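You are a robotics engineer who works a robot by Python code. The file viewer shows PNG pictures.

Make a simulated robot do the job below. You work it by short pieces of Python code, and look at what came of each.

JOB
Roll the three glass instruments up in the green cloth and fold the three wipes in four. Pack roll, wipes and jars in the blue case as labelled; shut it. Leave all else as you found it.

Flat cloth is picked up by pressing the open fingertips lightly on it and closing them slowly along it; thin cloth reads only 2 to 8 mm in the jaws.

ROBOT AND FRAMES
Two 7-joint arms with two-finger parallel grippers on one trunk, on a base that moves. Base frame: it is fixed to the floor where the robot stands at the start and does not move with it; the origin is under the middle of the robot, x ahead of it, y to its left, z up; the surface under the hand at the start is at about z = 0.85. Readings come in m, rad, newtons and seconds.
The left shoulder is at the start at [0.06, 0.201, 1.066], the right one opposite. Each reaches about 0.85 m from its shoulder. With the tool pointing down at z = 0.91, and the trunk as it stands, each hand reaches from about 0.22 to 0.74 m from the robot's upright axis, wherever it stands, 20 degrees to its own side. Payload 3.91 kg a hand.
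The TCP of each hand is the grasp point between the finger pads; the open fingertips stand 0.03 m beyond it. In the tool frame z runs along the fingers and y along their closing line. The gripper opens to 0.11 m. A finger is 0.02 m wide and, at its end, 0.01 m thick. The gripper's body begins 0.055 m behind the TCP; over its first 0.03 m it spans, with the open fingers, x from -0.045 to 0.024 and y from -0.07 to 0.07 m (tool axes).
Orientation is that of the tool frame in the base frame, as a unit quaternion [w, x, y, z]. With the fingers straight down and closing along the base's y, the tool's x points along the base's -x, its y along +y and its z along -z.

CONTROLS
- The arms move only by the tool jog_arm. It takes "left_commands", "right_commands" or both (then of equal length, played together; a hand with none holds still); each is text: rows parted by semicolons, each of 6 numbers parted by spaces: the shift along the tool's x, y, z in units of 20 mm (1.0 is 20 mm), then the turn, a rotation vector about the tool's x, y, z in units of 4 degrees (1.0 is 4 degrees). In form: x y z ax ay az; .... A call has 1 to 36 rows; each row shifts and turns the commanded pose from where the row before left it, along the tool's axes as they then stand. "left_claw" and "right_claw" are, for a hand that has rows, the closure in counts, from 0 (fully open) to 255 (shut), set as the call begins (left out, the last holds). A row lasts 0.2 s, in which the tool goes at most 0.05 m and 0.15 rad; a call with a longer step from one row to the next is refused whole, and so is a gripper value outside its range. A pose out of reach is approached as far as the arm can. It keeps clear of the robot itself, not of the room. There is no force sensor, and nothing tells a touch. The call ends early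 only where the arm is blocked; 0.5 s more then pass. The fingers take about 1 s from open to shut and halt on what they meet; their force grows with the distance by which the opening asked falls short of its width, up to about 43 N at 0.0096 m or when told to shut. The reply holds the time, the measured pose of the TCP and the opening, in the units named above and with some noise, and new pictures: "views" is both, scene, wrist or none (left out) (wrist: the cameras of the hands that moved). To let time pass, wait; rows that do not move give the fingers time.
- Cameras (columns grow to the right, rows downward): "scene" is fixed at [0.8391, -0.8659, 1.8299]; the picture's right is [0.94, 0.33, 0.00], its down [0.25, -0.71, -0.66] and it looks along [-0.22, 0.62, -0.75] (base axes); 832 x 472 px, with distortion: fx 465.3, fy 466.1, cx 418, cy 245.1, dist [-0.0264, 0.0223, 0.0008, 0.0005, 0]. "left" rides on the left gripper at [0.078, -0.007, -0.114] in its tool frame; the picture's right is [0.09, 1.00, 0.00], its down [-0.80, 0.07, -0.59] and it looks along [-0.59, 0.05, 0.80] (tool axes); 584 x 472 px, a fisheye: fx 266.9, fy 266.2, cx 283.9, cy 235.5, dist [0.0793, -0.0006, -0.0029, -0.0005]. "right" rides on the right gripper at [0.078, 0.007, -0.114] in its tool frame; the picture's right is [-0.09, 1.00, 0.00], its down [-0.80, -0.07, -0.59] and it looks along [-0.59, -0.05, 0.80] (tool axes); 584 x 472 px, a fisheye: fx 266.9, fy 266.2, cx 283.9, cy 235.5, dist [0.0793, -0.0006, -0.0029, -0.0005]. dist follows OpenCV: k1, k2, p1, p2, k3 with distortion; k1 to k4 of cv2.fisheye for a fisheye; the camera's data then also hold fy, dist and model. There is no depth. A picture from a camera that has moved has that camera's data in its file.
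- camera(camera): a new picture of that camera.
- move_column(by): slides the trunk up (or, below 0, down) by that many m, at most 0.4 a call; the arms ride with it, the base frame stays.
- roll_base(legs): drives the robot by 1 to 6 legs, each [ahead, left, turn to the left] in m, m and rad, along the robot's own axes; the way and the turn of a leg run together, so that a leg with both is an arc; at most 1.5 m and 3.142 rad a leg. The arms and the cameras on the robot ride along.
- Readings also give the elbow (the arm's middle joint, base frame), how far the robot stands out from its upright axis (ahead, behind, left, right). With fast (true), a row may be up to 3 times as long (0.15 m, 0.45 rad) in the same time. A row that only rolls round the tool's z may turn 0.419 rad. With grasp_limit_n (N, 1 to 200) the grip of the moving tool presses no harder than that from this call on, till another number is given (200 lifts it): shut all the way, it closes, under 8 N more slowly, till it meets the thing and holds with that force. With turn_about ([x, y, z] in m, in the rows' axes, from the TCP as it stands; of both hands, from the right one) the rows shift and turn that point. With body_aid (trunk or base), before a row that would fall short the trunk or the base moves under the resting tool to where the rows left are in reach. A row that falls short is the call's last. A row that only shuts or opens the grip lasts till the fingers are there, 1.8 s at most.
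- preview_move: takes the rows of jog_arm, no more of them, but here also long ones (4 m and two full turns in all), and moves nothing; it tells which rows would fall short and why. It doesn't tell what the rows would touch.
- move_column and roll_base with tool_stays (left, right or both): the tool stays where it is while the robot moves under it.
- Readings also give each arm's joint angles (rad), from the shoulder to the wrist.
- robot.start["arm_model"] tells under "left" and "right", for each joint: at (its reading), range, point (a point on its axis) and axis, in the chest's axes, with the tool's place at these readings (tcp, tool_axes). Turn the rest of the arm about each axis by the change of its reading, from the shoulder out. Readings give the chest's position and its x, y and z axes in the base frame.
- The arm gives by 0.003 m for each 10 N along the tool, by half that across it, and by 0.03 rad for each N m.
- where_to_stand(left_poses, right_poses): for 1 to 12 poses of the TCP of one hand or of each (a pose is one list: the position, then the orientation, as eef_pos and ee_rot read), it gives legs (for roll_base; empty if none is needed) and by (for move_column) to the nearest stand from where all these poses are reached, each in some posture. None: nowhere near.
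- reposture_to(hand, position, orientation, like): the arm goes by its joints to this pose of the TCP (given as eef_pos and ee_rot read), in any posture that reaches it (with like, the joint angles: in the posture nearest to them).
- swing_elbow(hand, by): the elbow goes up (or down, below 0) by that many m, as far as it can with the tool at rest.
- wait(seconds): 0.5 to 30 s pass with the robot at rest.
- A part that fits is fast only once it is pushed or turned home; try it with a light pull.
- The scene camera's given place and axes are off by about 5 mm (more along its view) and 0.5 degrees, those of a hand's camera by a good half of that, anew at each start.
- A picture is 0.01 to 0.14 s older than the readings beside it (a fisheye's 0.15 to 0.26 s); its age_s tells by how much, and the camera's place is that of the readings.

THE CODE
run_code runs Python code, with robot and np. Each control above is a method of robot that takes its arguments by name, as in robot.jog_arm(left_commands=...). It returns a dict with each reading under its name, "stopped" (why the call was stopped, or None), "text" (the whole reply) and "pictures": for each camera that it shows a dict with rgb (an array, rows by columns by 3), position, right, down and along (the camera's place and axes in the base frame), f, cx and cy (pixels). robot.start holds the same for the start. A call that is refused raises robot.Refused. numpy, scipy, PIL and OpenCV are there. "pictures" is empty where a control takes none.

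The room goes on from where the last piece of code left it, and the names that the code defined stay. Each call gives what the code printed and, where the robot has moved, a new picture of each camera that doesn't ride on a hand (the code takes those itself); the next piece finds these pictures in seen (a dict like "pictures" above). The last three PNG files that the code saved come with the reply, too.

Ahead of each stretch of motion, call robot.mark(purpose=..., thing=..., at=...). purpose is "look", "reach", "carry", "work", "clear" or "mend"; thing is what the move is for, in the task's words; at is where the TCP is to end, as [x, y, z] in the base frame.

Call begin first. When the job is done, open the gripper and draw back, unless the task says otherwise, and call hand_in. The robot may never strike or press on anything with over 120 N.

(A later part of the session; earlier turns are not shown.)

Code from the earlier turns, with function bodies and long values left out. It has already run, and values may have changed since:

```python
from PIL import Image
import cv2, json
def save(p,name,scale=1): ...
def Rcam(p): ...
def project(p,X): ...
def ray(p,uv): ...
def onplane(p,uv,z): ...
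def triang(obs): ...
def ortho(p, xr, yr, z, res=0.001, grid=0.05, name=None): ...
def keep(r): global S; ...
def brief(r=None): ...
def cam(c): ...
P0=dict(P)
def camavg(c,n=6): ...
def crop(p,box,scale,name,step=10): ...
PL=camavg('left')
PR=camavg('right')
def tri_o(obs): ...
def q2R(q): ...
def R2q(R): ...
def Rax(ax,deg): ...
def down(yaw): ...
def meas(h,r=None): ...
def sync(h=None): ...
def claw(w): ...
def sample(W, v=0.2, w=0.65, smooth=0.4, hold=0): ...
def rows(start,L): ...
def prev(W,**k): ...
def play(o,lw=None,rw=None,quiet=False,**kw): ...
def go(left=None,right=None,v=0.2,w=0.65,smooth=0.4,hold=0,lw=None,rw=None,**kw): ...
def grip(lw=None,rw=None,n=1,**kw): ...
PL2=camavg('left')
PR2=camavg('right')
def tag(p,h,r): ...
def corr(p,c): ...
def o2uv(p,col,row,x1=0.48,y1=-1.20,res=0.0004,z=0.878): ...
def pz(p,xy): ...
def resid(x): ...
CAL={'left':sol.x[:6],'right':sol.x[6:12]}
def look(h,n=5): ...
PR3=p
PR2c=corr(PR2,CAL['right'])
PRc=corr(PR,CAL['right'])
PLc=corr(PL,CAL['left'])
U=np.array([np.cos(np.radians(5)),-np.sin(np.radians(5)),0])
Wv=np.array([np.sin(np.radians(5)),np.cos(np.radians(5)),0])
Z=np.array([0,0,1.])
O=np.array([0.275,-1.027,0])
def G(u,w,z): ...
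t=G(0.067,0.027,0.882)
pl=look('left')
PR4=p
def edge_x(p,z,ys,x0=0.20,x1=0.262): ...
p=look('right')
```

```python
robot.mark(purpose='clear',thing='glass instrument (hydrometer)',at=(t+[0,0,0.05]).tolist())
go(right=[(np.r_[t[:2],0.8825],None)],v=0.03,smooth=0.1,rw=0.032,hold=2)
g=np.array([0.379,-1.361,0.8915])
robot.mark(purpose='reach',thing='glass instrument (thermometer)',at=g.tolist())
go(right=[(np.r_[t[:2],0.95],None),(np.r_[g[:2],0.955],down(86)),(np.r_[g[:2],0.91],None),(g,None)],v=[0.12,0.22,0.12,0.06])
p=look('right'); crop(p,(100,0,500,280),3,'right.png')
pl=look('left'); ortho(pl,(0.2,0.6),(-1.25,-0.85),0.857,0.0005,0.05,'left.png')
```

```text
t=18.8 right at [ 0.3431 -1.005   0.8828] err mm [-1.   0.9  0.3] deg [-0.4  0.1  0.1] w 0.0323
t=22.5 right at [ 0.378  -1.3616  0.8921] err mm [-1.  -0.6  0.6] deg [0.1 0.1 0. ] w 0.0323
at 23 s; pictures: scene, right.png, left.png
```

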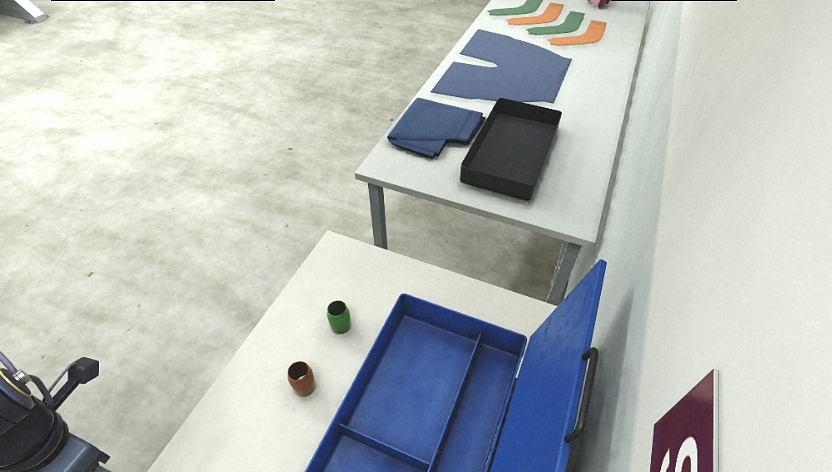

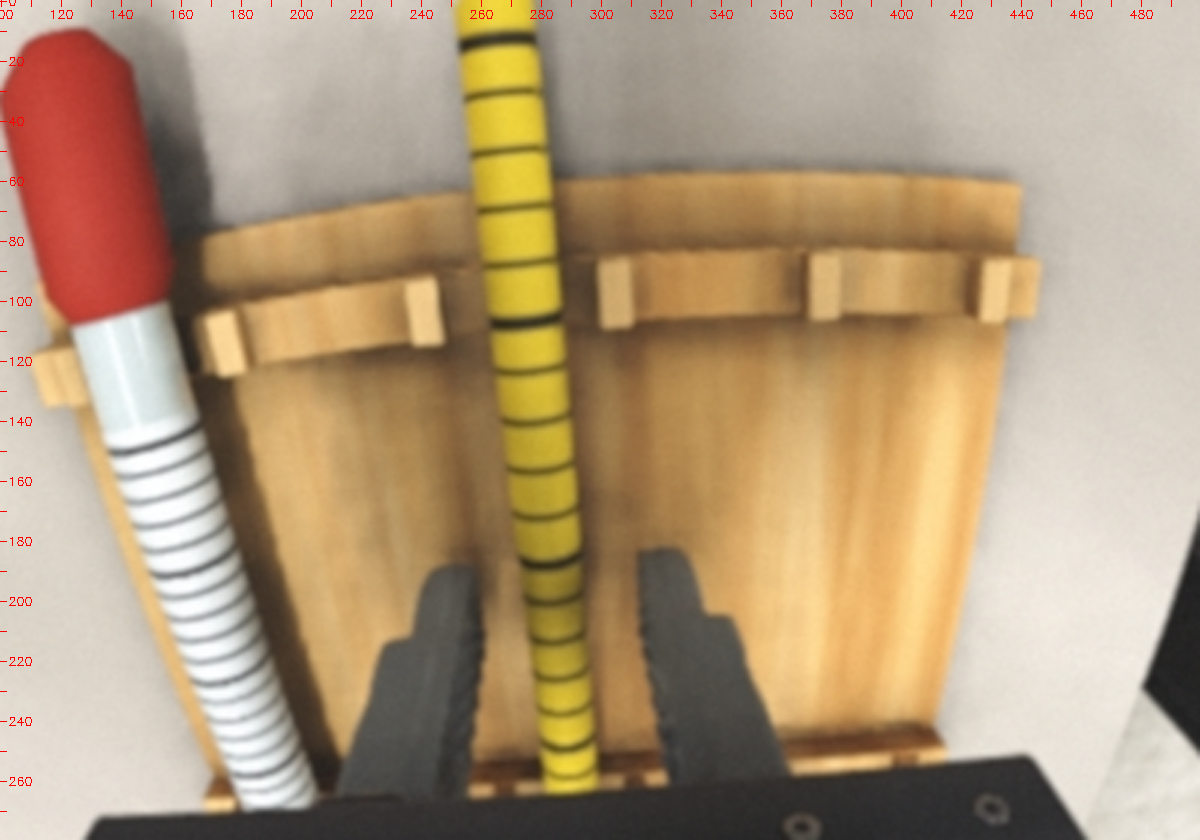

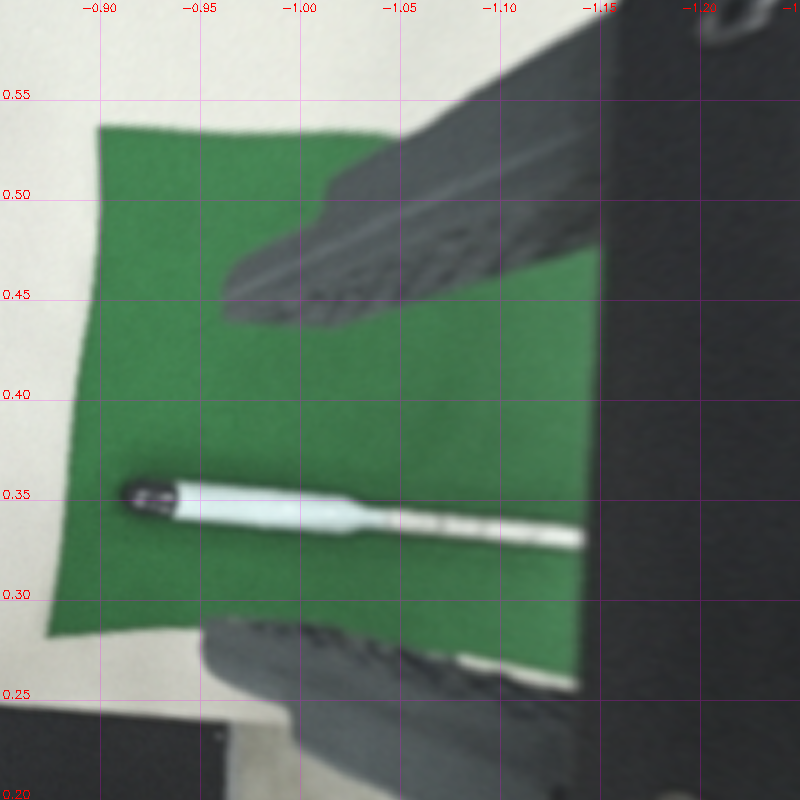

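```python
PR5=p
def axis2(p1,a1,b1,p2,a2,b2,y):
    n1=np.cross(*ray(p1,[a1,b1])); n2=np.cross(*ray(p2,[a2,b2]))
    A=np.array([n1,n2,[0,1,0]]); return np.linalg.solve(A,[n1@p1['position'],n2@p2['position'],y])
print('thermo axis',axis2(PR5,(283.2,188),(275,107),PR3,(159.5,160),(182,226),-1.361))
print('tick',triang([(PR5,(283.2,188.5)),(PR3,(160,161.5))]))
print('pipette axis',axis2(PR5,(151,146),(188,257),PR2c,o2uv(PR2,545,108),o2uv(PR2,285,90),-1.37))
print('posts',triang([(PR5,(305,97)),(PR2c,o2uv(PR2,549,316))]),triang([(PR5,(241,103.5)),(PR2c,o2uv(PR2,554,240))]))
```

```text
thermo axis [ 0.37841657 -1.361       0.86726958]
tick (array([ 0.37757892, -1.37230664,  0.86760911]), [array([-0. , -0.4]), array([-0. ,  0.3])])
pipette axis [ 0.45049832 -1.37        0.86814757]
posts (array([ 0.3583951 , -1.42202811,  0.86814513]), [array([ 0.2, -0.8]), array([-0.1,  0.5])]) (array([ 0.390425  , -1.42428354,  0.86899416]), [array([ 0.1, -0.8]), array([-0.1,  0.5])])
at 23 s; pictures: none, as the robot has not moved
```

```python
grip(rw=0.0,grasp_limit_n=8)
assert 0.008<S['right_gripper_width']<0.015
t=G(0.095,0.0,0.8805)
robot.mark(purpose='carry',thing='glass instrument (thermometer)',at=t.tolist())
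go(right=[(np.r_[g[:2],0.945],None),(t+[0,0,0.06],down(85)),(t+[0,0,0.014],None),(t,None)],v=[0.12,0.2,0.1,0.04])
p=look('right'); crop(p,(100,0,500,280),3,'right.png')
```

```text
t=24.7 right at [ 0.3783 -1.3613  0.8925] err mm [-0.7 -0.3  1. ] deg [0. 0. 0.] w 0.011
t=28.4 right at [ 0.3687 -1.0343  0.881 ] err mm [-0.9  1.   0.5] deg [ 0.1 -0.1 -0.1] w 0.011
at 28 s; pictures: scene, right.png
```

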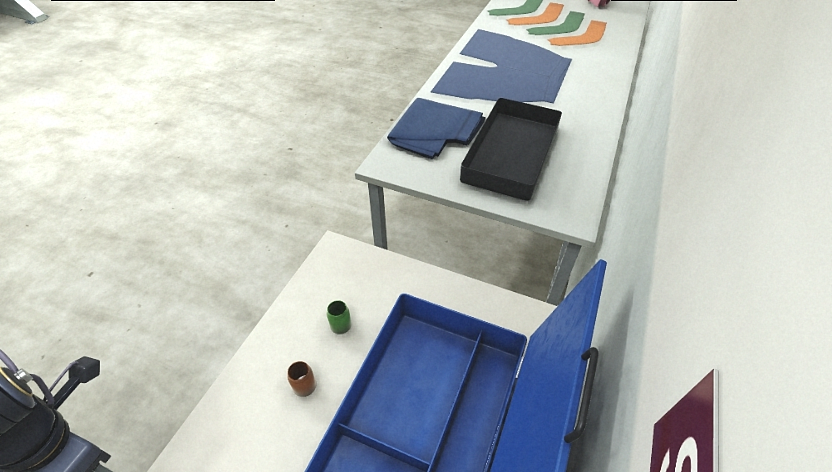

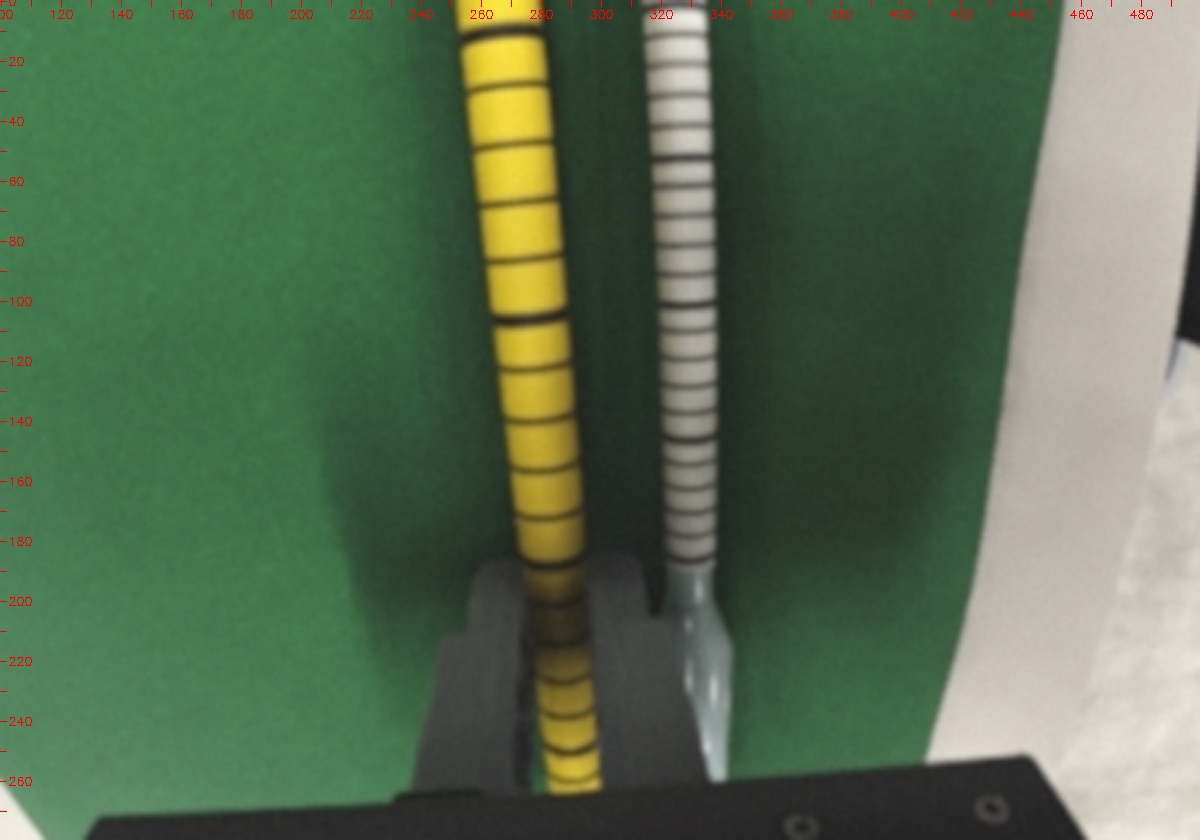

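```python
go(right=[(np.r_[t[:2],0.8795],None)],v=0.03,smooth=0.1)
robot.mark(purpose='clear',thing='glass instrument (thermometer)',at=(t+[0,0,0.06]).tolist())
grip(rw=0.018,n=2)
g=np.array([0.4505,-1.372,0.893])
robot.mark(purpose='reach',thing='glass instrument (pipette)',at=g.tolist())
go(right=[(np.r_[t[:2],0.925],None)],v=0.12,smooth=0.2,quiet=True)
go(right=[(np.r_[t[:2]+[0.01,-0.04],0.955],None),(np.r_[g[:2],0.955],down(86)),(np.r_[g[:2],0.91],None),(g,None)],v=[0.15,0.22,0.12,0.06],rw=0.042)
p=look('right'); crop(p,(100,0,500,280),3,'right.png')
pl=look('left'); ortho(pl,(0.2,0.6),(-1.25,-0.85),0.857,0.0005,0.05,'left.png')
```

```text
t=29.1 right at [ 0.369  -1.0348  0.8809] err mm [-0.6  0.5  1.4] deg [ 0.2 -0.2 -0.1] w 0.011
t=29.8 right at [ 0.3691 -1.0346  0.8809] err mm [-0.5  0.7  1.4] deg [ 0.1 -0.1 -0.1] w 0.0177
t=34.0 right at [ 0.4501 -1.3722  0.8939] err mm [-0.4 -0.2  0.9] deg [-0.2 -0.1  0. ] w 0.042
at 34 s; pictures: scene, right.png, left.png
```

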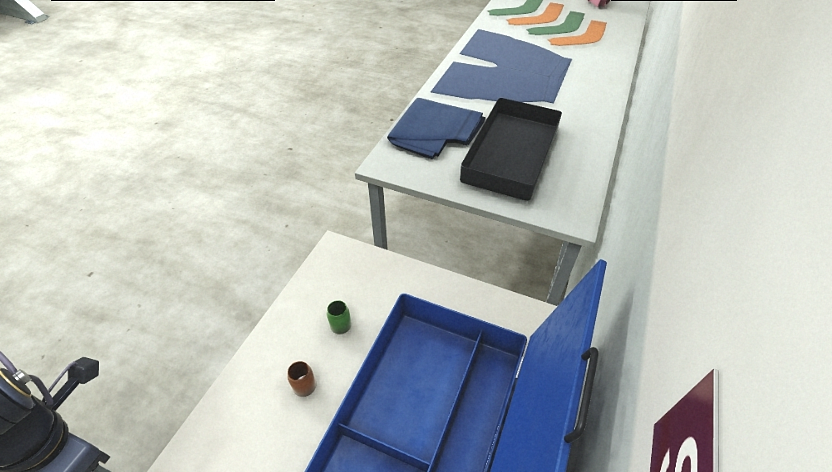

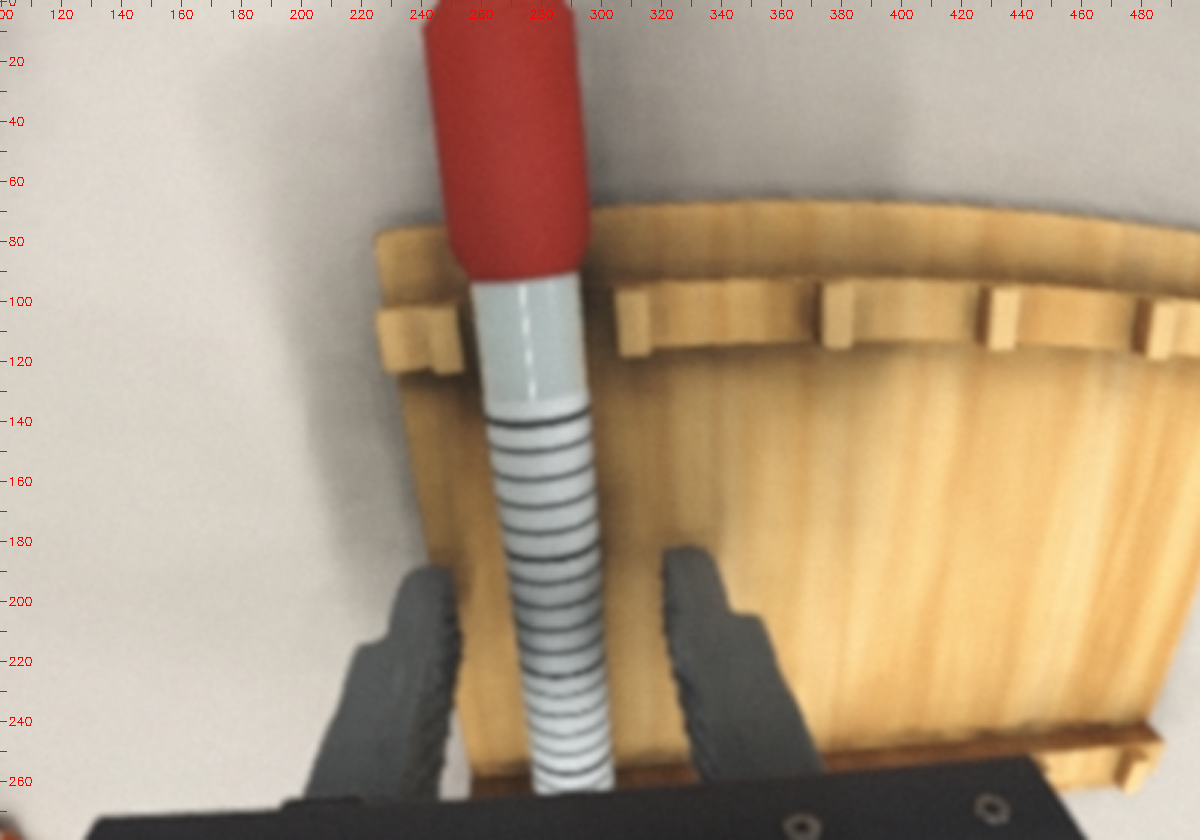

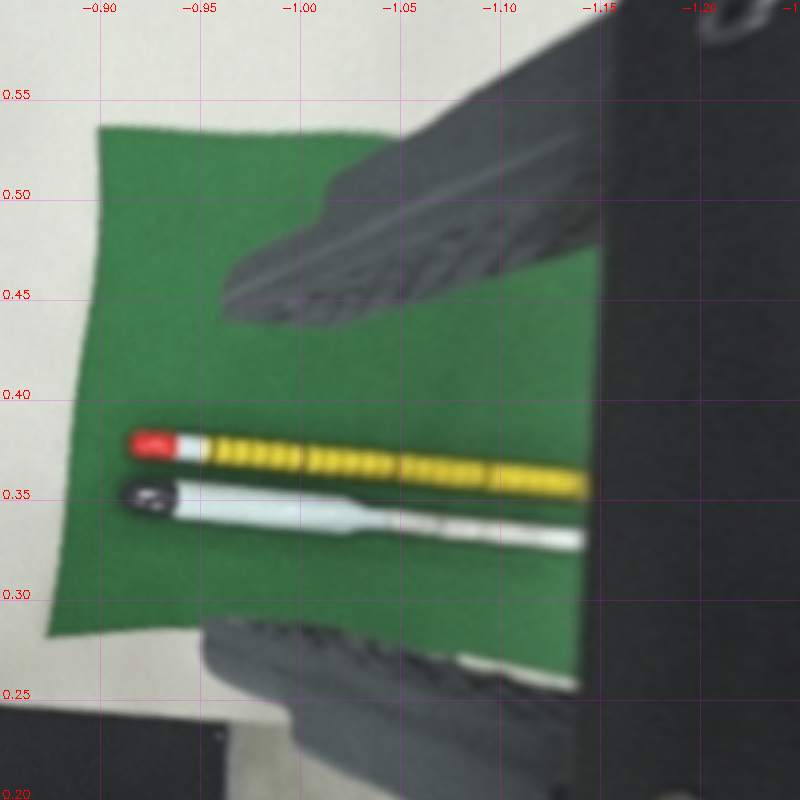

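```python
grip(rw=0.0,grasp_limit_n=8)
assert 0.014<S['right_gripper_width']<0.022
t=G(0.1235,-0.002,0.8835)
robot.mark(purpose='carry',thing='glass instrument (pipette)',at=t.tolist())
go(right=[(np.r_[g[:2],0.945],None),(t+[0,0,0.06],down(85)),(t+[0,0,0.014],None),(t,None)],v=[0.12,0.2,0.1,0.04])
p=look('right'); crop(p,(100,0,500,280),3,'right.png')
pl=look('left'); ortho(pl,(0.2,0.6),(-1.25,-0.85),0.857,0.0005,0.05,'left.png')
```

```text
t=36.4 right at [ 0.4504 -1.372   0.8945] err mm [-0.1  0.   1.5] deg [ 0.   0.  -0.1] w 0.0173
t=40.3 right at [ 0.3977 -1.0395  0.8844] err mm [-0.2  0.3  0.9] deg [ 0.   0.2 -0.1] w 0.0173
at 40 s; pictures: scene, right.png, left.png
```

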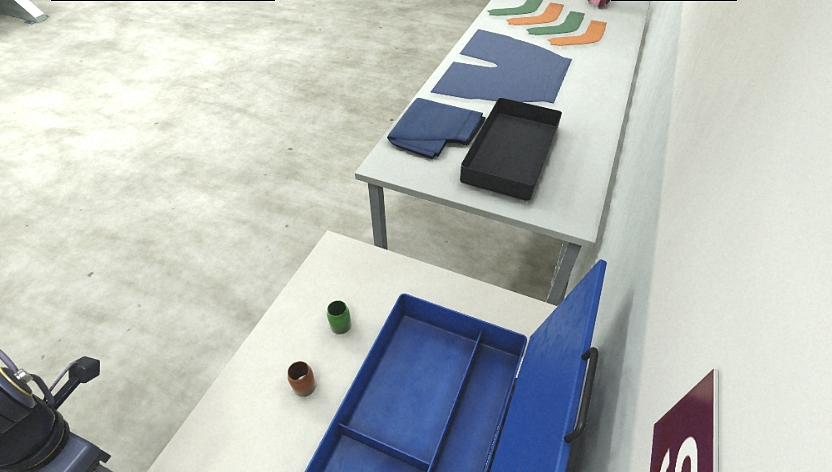

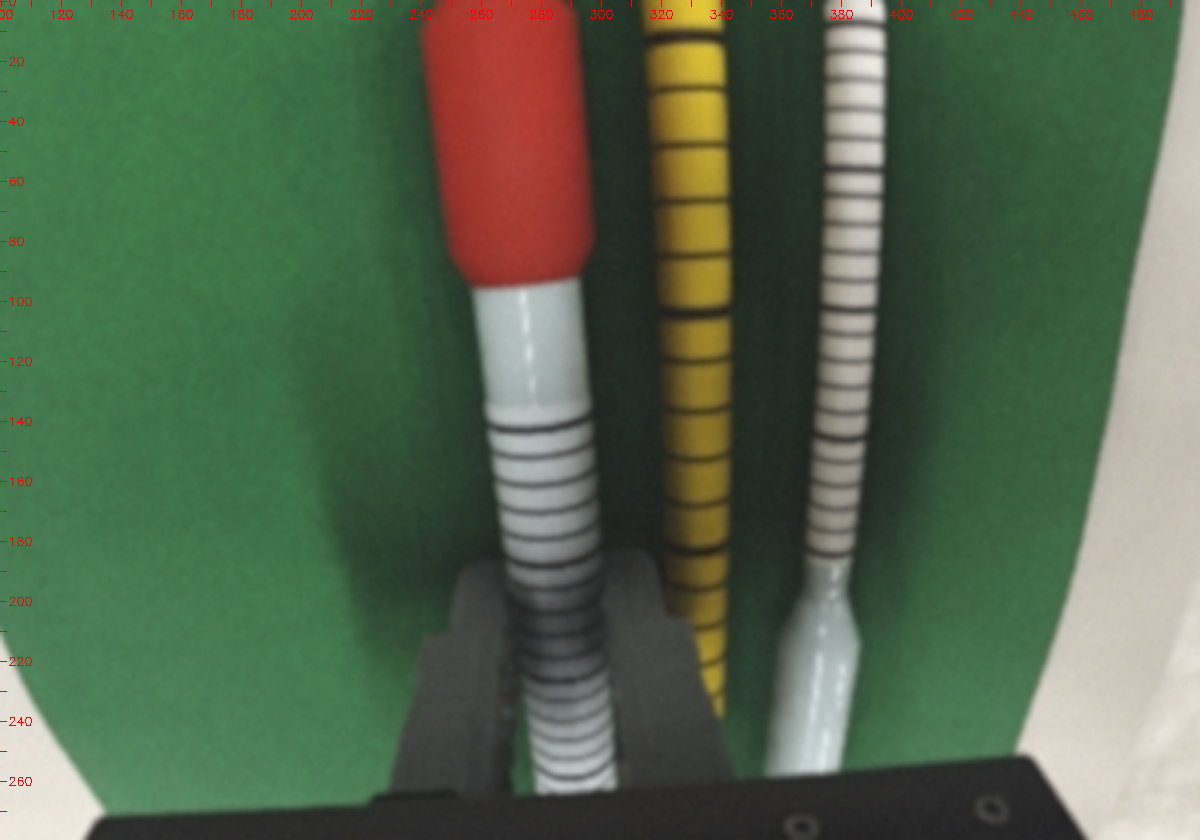

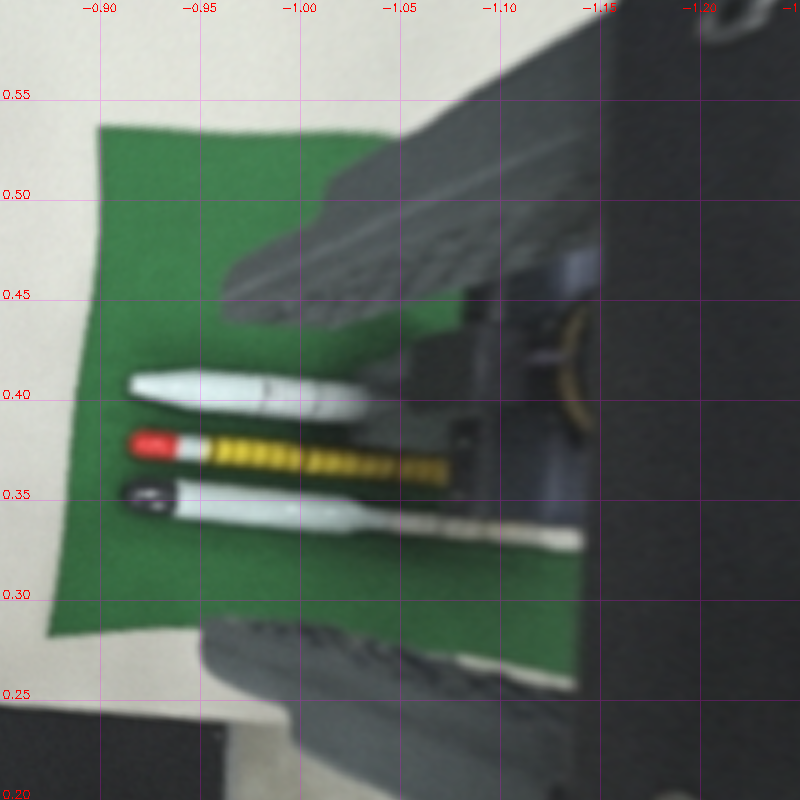

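```python
crop(PL2,(425,190,525,285),10,'a.png')
crop(PR2,(0,190,120,370),7,'b.png')
crop(P0['right'],(0,235,120,320),10,'c.png')
```

```text
at 40 s; pictures: a.png, b.png, c.png
```

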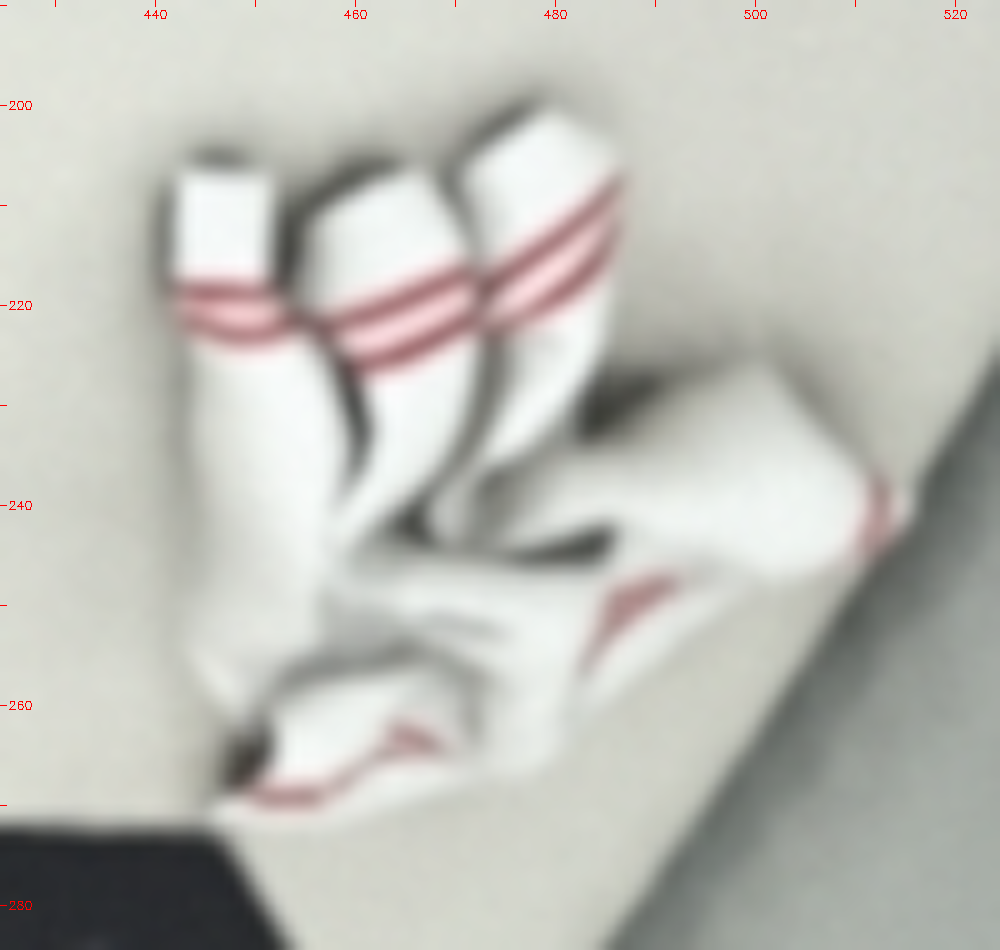

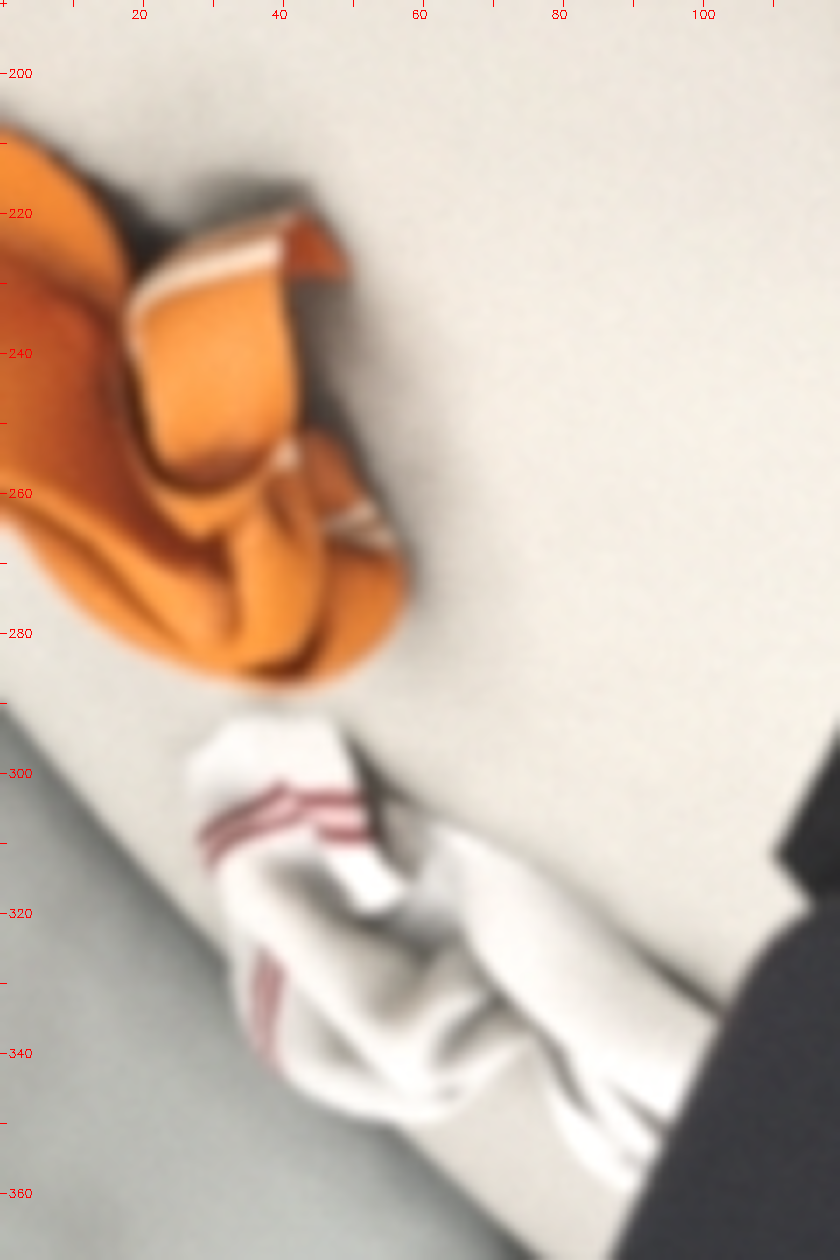

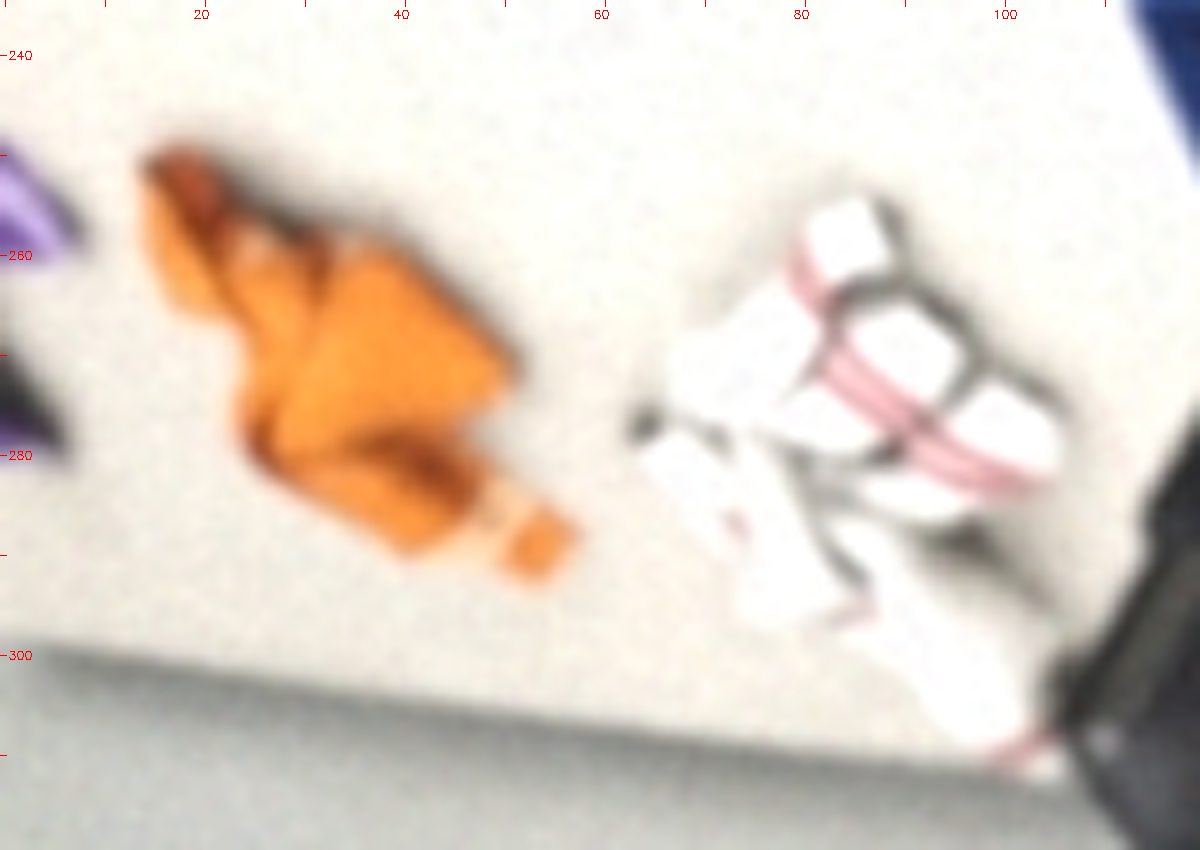

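```python
robot.mark(purpose='clear',thing='glass instrument (pipette)',at=(t+[0,0,0.05]).tolist())
go(right=[(np.r_[t[:2],0.882],None)],v=0.03,smooth=0.1,rw=0.024,hold=1)
aL=G(0.0155,0.10,0.8765); aR=G(0.013,-0.10,0.8765)
robot.mark(purpose='reach',thing='green cloth (near hem)',at=aR.tolist())
go(right=[(np.r_[t[:2],0.925],None)],left=[([0.355,-0.845,1.12],None)],v=0.12,smooth=0.2,quiet=True)
go(right=[(aR+[0.01,0,0.065],None),(aR+[0,0,0.02],None)],left=[(aL+[0.005,0.01,0.085],down(-95)),(aL+[0,0,0.02],None)],v=[0.18,0.1],rw=0.045,lw=0.045)
pr=look('right'); pl=look('left')
save(pr,'right.png',2); save(pl,'left.png',2)
```

```text
t=41.0 right at [ 0.3975 -1.0394  0.8827] err mm [-0.4  0.4  0.7] deg [ 0.1 -0.2 -0.1] w 0.0243
t=44.7 left at [ 0.2984 -0.9285  0.8965] err mm [-0.8  0.2  0. ] deg [-0.1 -0.2  0.1] w 0.045
t=44.7 right at [ 0.2781 -1.1278  0.8971] err mm [-1.1 -0.   0.6] deg [ 0.2 -0.2 -0.1] w 0.0452
at 45 s; pictures: scene, right.png, left.png
```

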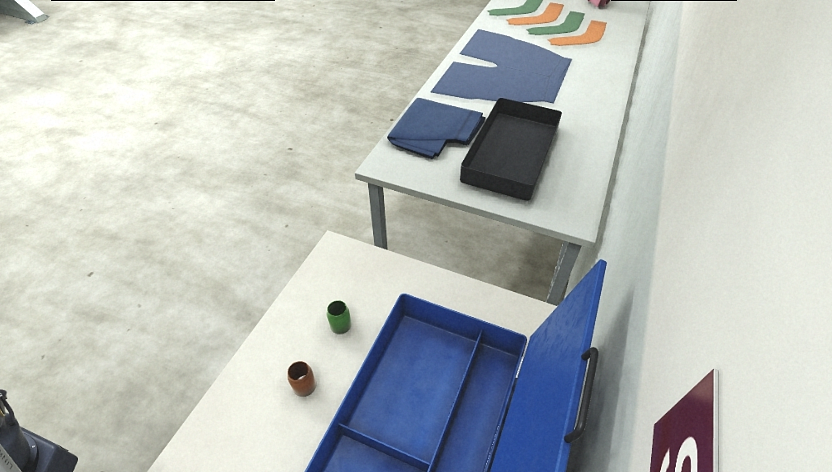

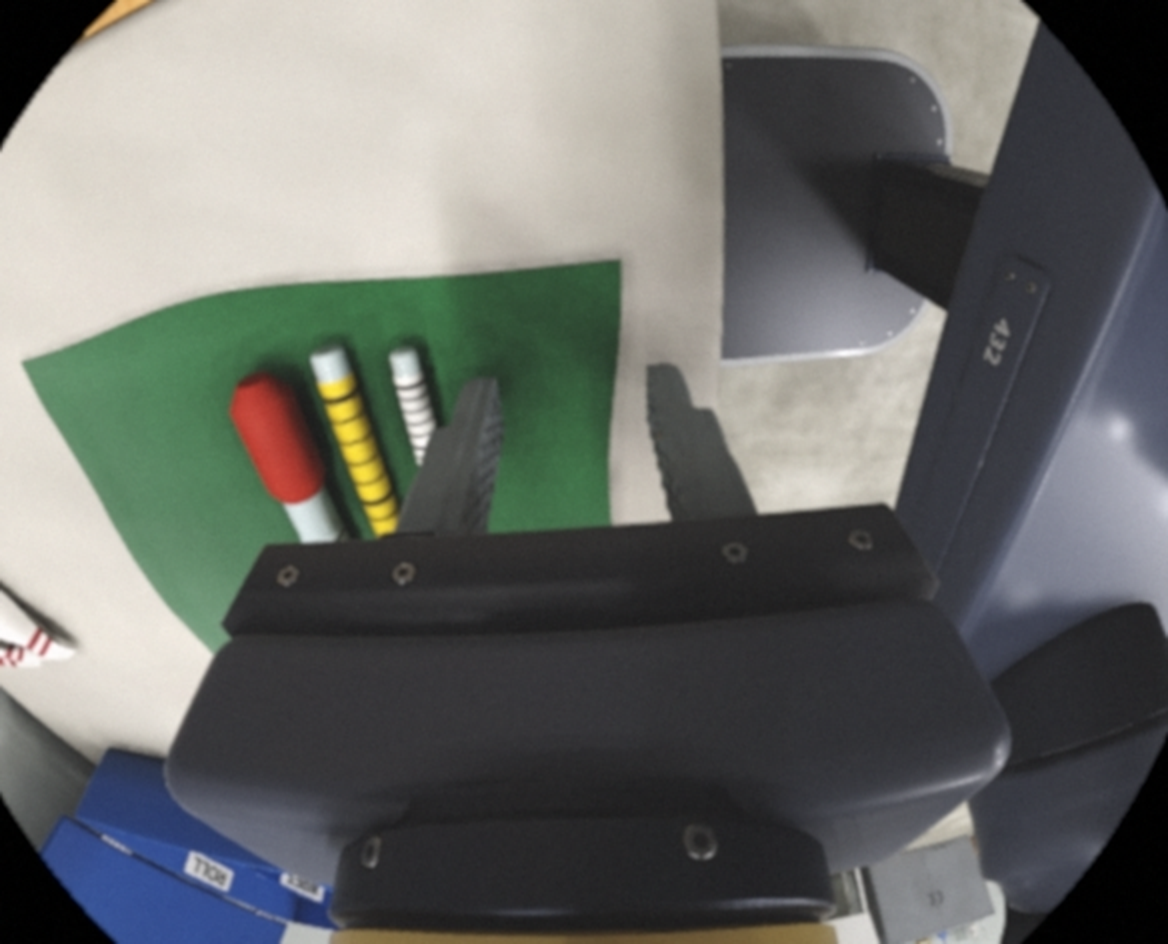

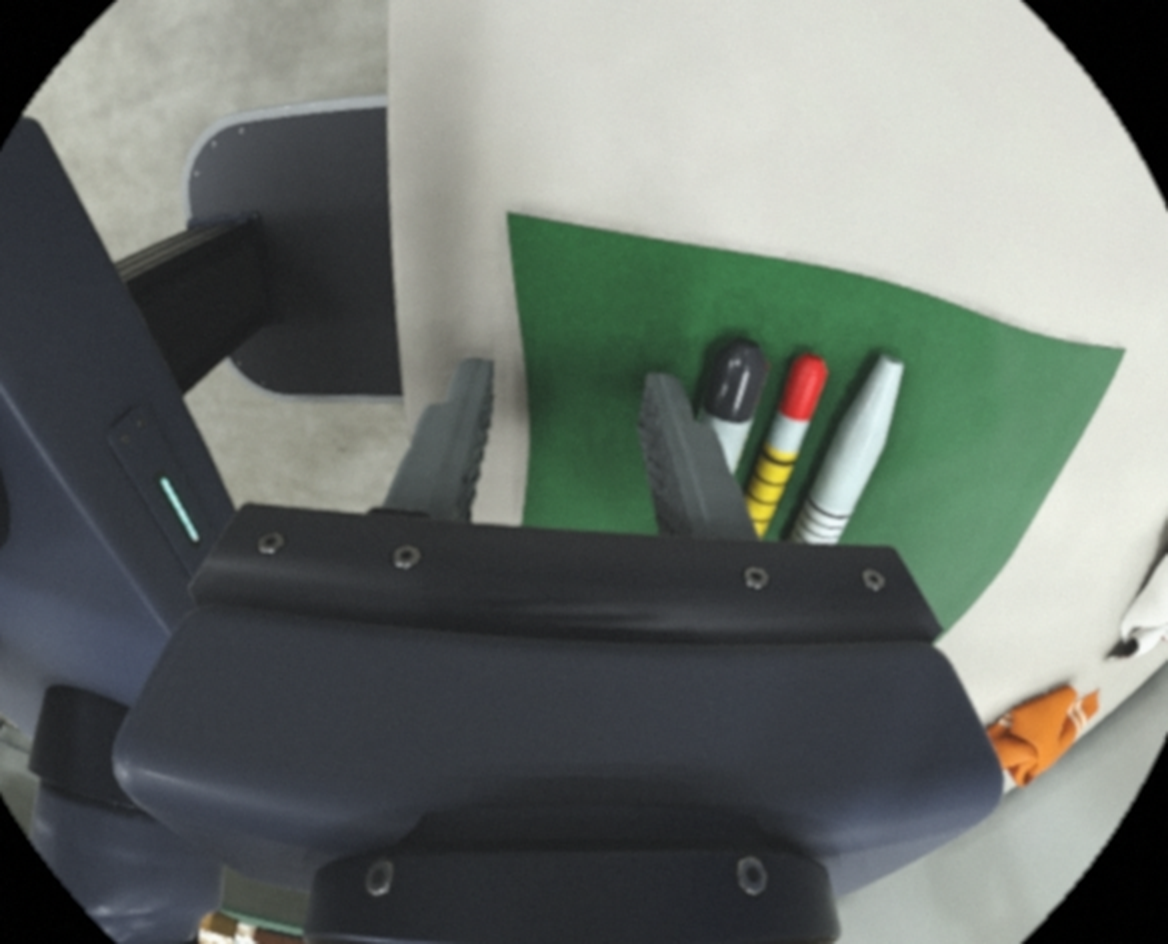

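```python
aL[2]=aR[2]=0.8772
go(right=[(aR,None)],left=[(aL,None)],v=0.04,smooth=0.2)
```

```text
t=45.6 left at [ 0.2983 -0.9285  0.881 ] err mm [-0.9  0.2  3.8] deg [-0.2 -0.5  0.1] w 0.045
t=45.6 right at [ 0.2783 -1.1282  0.8806] err mm [-0.9 -0.4  3.4] deg [ 0.1 -0.4 -0.2] w 0.0452
at 46 s; pictures: scene
```

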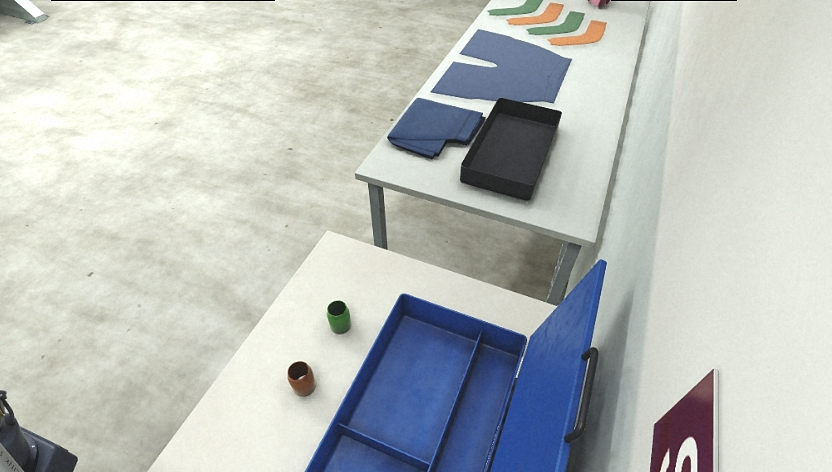

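```python
robot.mark(purpose='work',thing='green cloth (pinch near hem)',at=(aR+0.014*U).tolist())
bL=aL+0.014*U; bR=aR+0.014*U; bL[2]=bR[2]=0.8783
go(right=[(bR,None)],left=[(bL,None)],v=0.012,smooth=0.4,lw=0,rw=0,grasp_limit_n=7.5)
pr=look('right'); pl=look('left')
a=crop(pr,(100,80,420,280),4,None); b=crop(pl,(180,80,500,280),4,None)
Image.fromarray(np.vstack([a,b])).save('a.png')
```

```text
t=50.9 left at [ 0.312  -0.9301  0.8812] err mm [-1.1 -0.1  2.9] deg [-0.1 -0.1  0.1] w 0.0055
t=50.9 right at [ 0.292  -1.1283  0.8809] err mm [-1.2  0.7  2.6] deg [ 0.1 -0.1 -0.2] w 0.0027
at 51 s; pictures: scene, a.png
```

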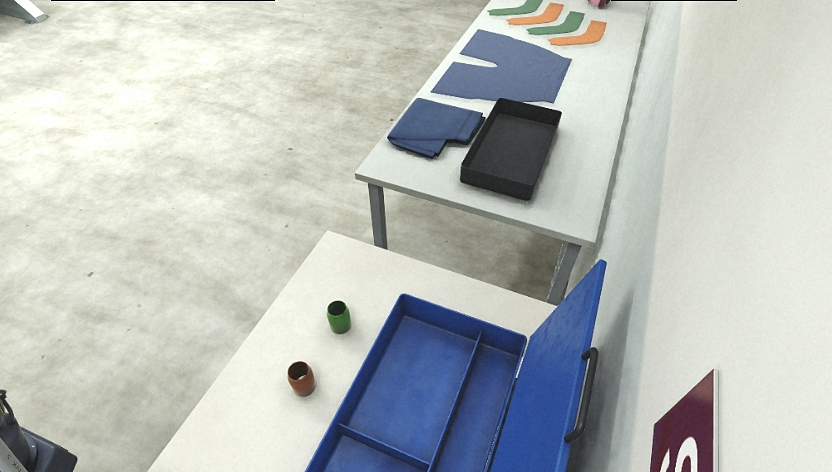

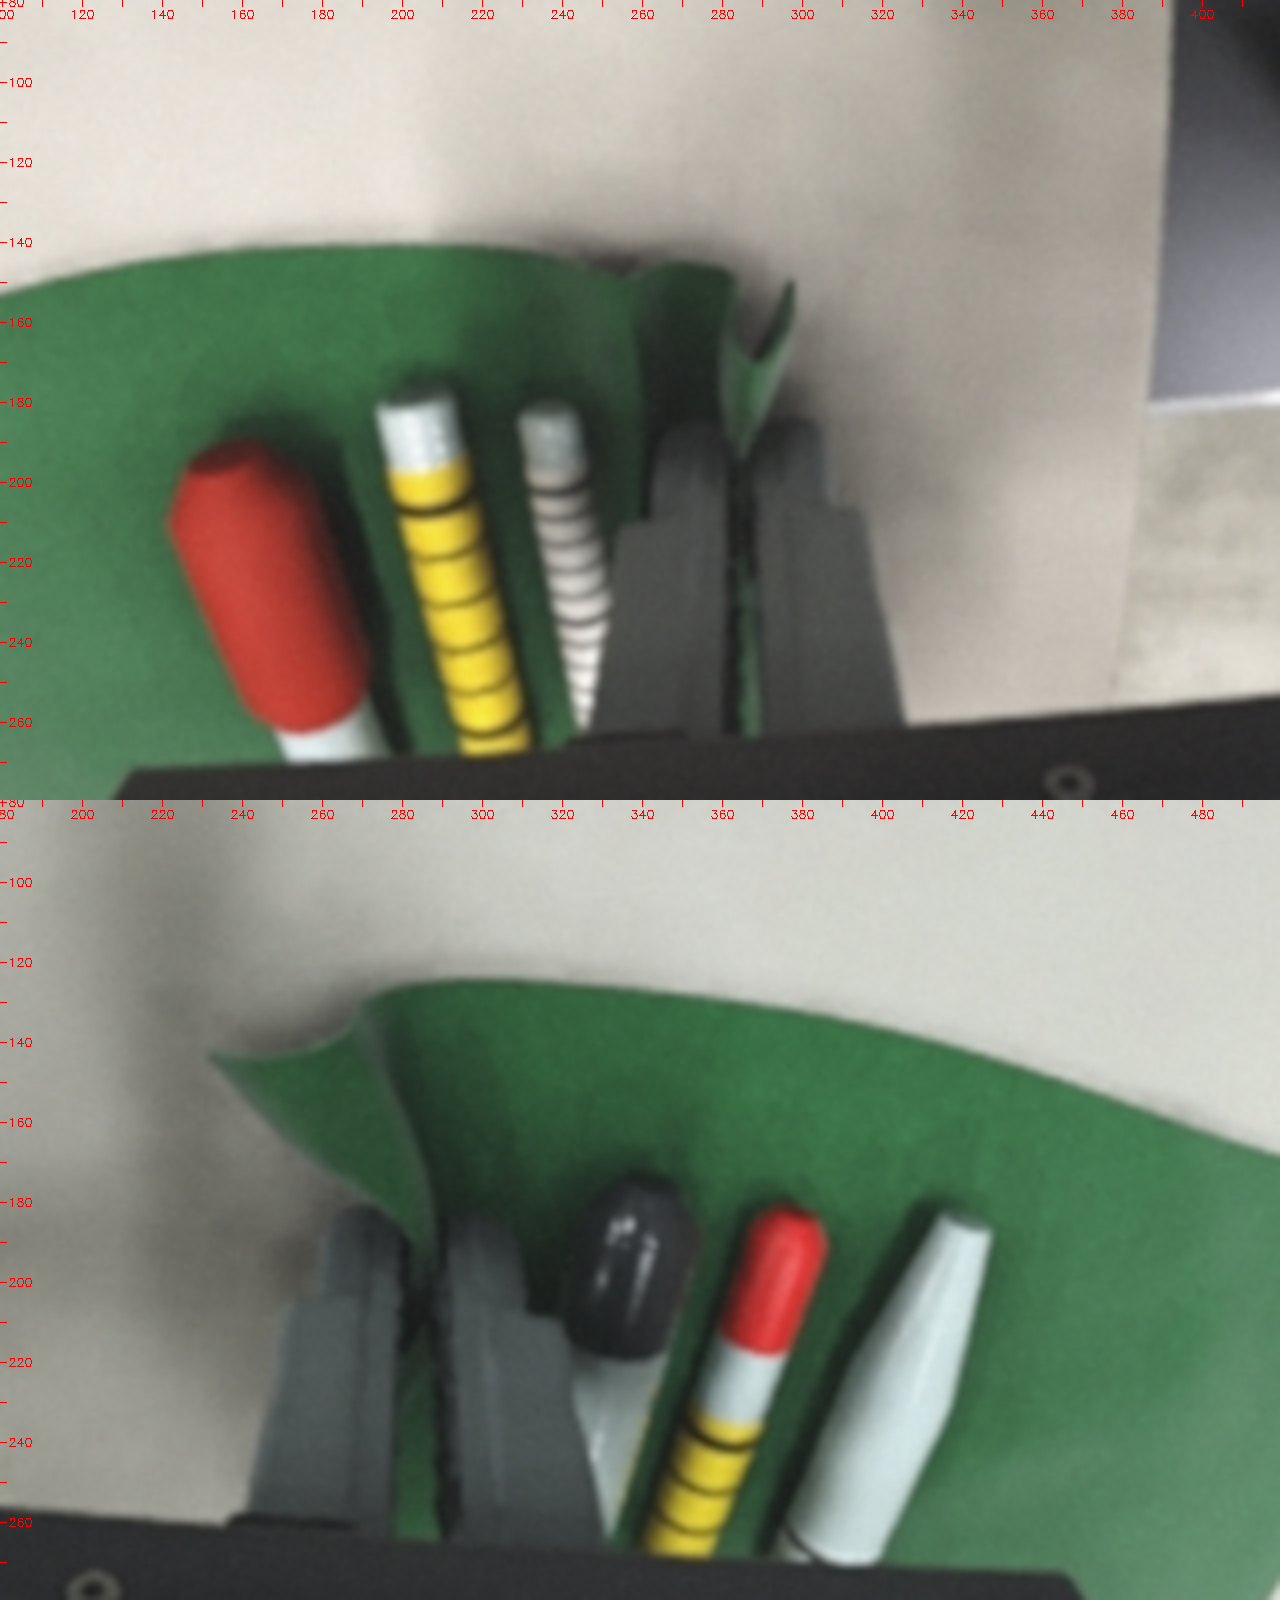

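```python
def hp(h,u,w,ztip,tilt):
    R=Rax(Wv,tilt)@down(85 if h=='right' else -95)
    return (G(u,w,ztip)-0.03*R[:,2],R)
arc=[(0.031,0.858,0),(0.041,0.876,6),(0.058,0.891,16),(0.080,0.897,28)]
arc2=[(0.098,0.892,38),(0.107,0.885,45)]
W={'left':[hp('left',u+0.001,0.10,z,a) for u,z,a in arc+arc2],'right':[hp('right',u-0.001,-0.10,z,a) for u,z,a in arc+arc2]}
r=prev(W,v=0.04)
assert 'every row is in reach' in r['text']
robot.mark(purpose='work',thing='green cloth (roll hem over the instruments)',at=W['right'][-1][0].tolist())
go(**W,v=0.04,w=0.3,grasp_limit_n=15,lw=0,rw=0)
def both(name='a.png',br=(100,80,420,280),bl=(160,80,480,280),s=4):
    global pr,pl
    pr=look('right'); pl=look('left')
    Image.fromarray(np.vstack([crop(pr,br,s,None),crop(pl,bl,s,None)])).save(name)
both()
```

```text
preview 18 rows: every row is in reach
t=55.6 left at [ 0.4118 -0.9384  0.9063] err mm [-0.6  0.2  0.1] deg [ 0.1 -0.1 -0.1] w 0.0025
t=55.6 right at [ 0.392  -1.138   0.9076] err mm [-1.  -0.3  1.4] deg [-0.2 -0.2 -0. ] w 0.0025
at 56 s; pictures: scene, a.png
```

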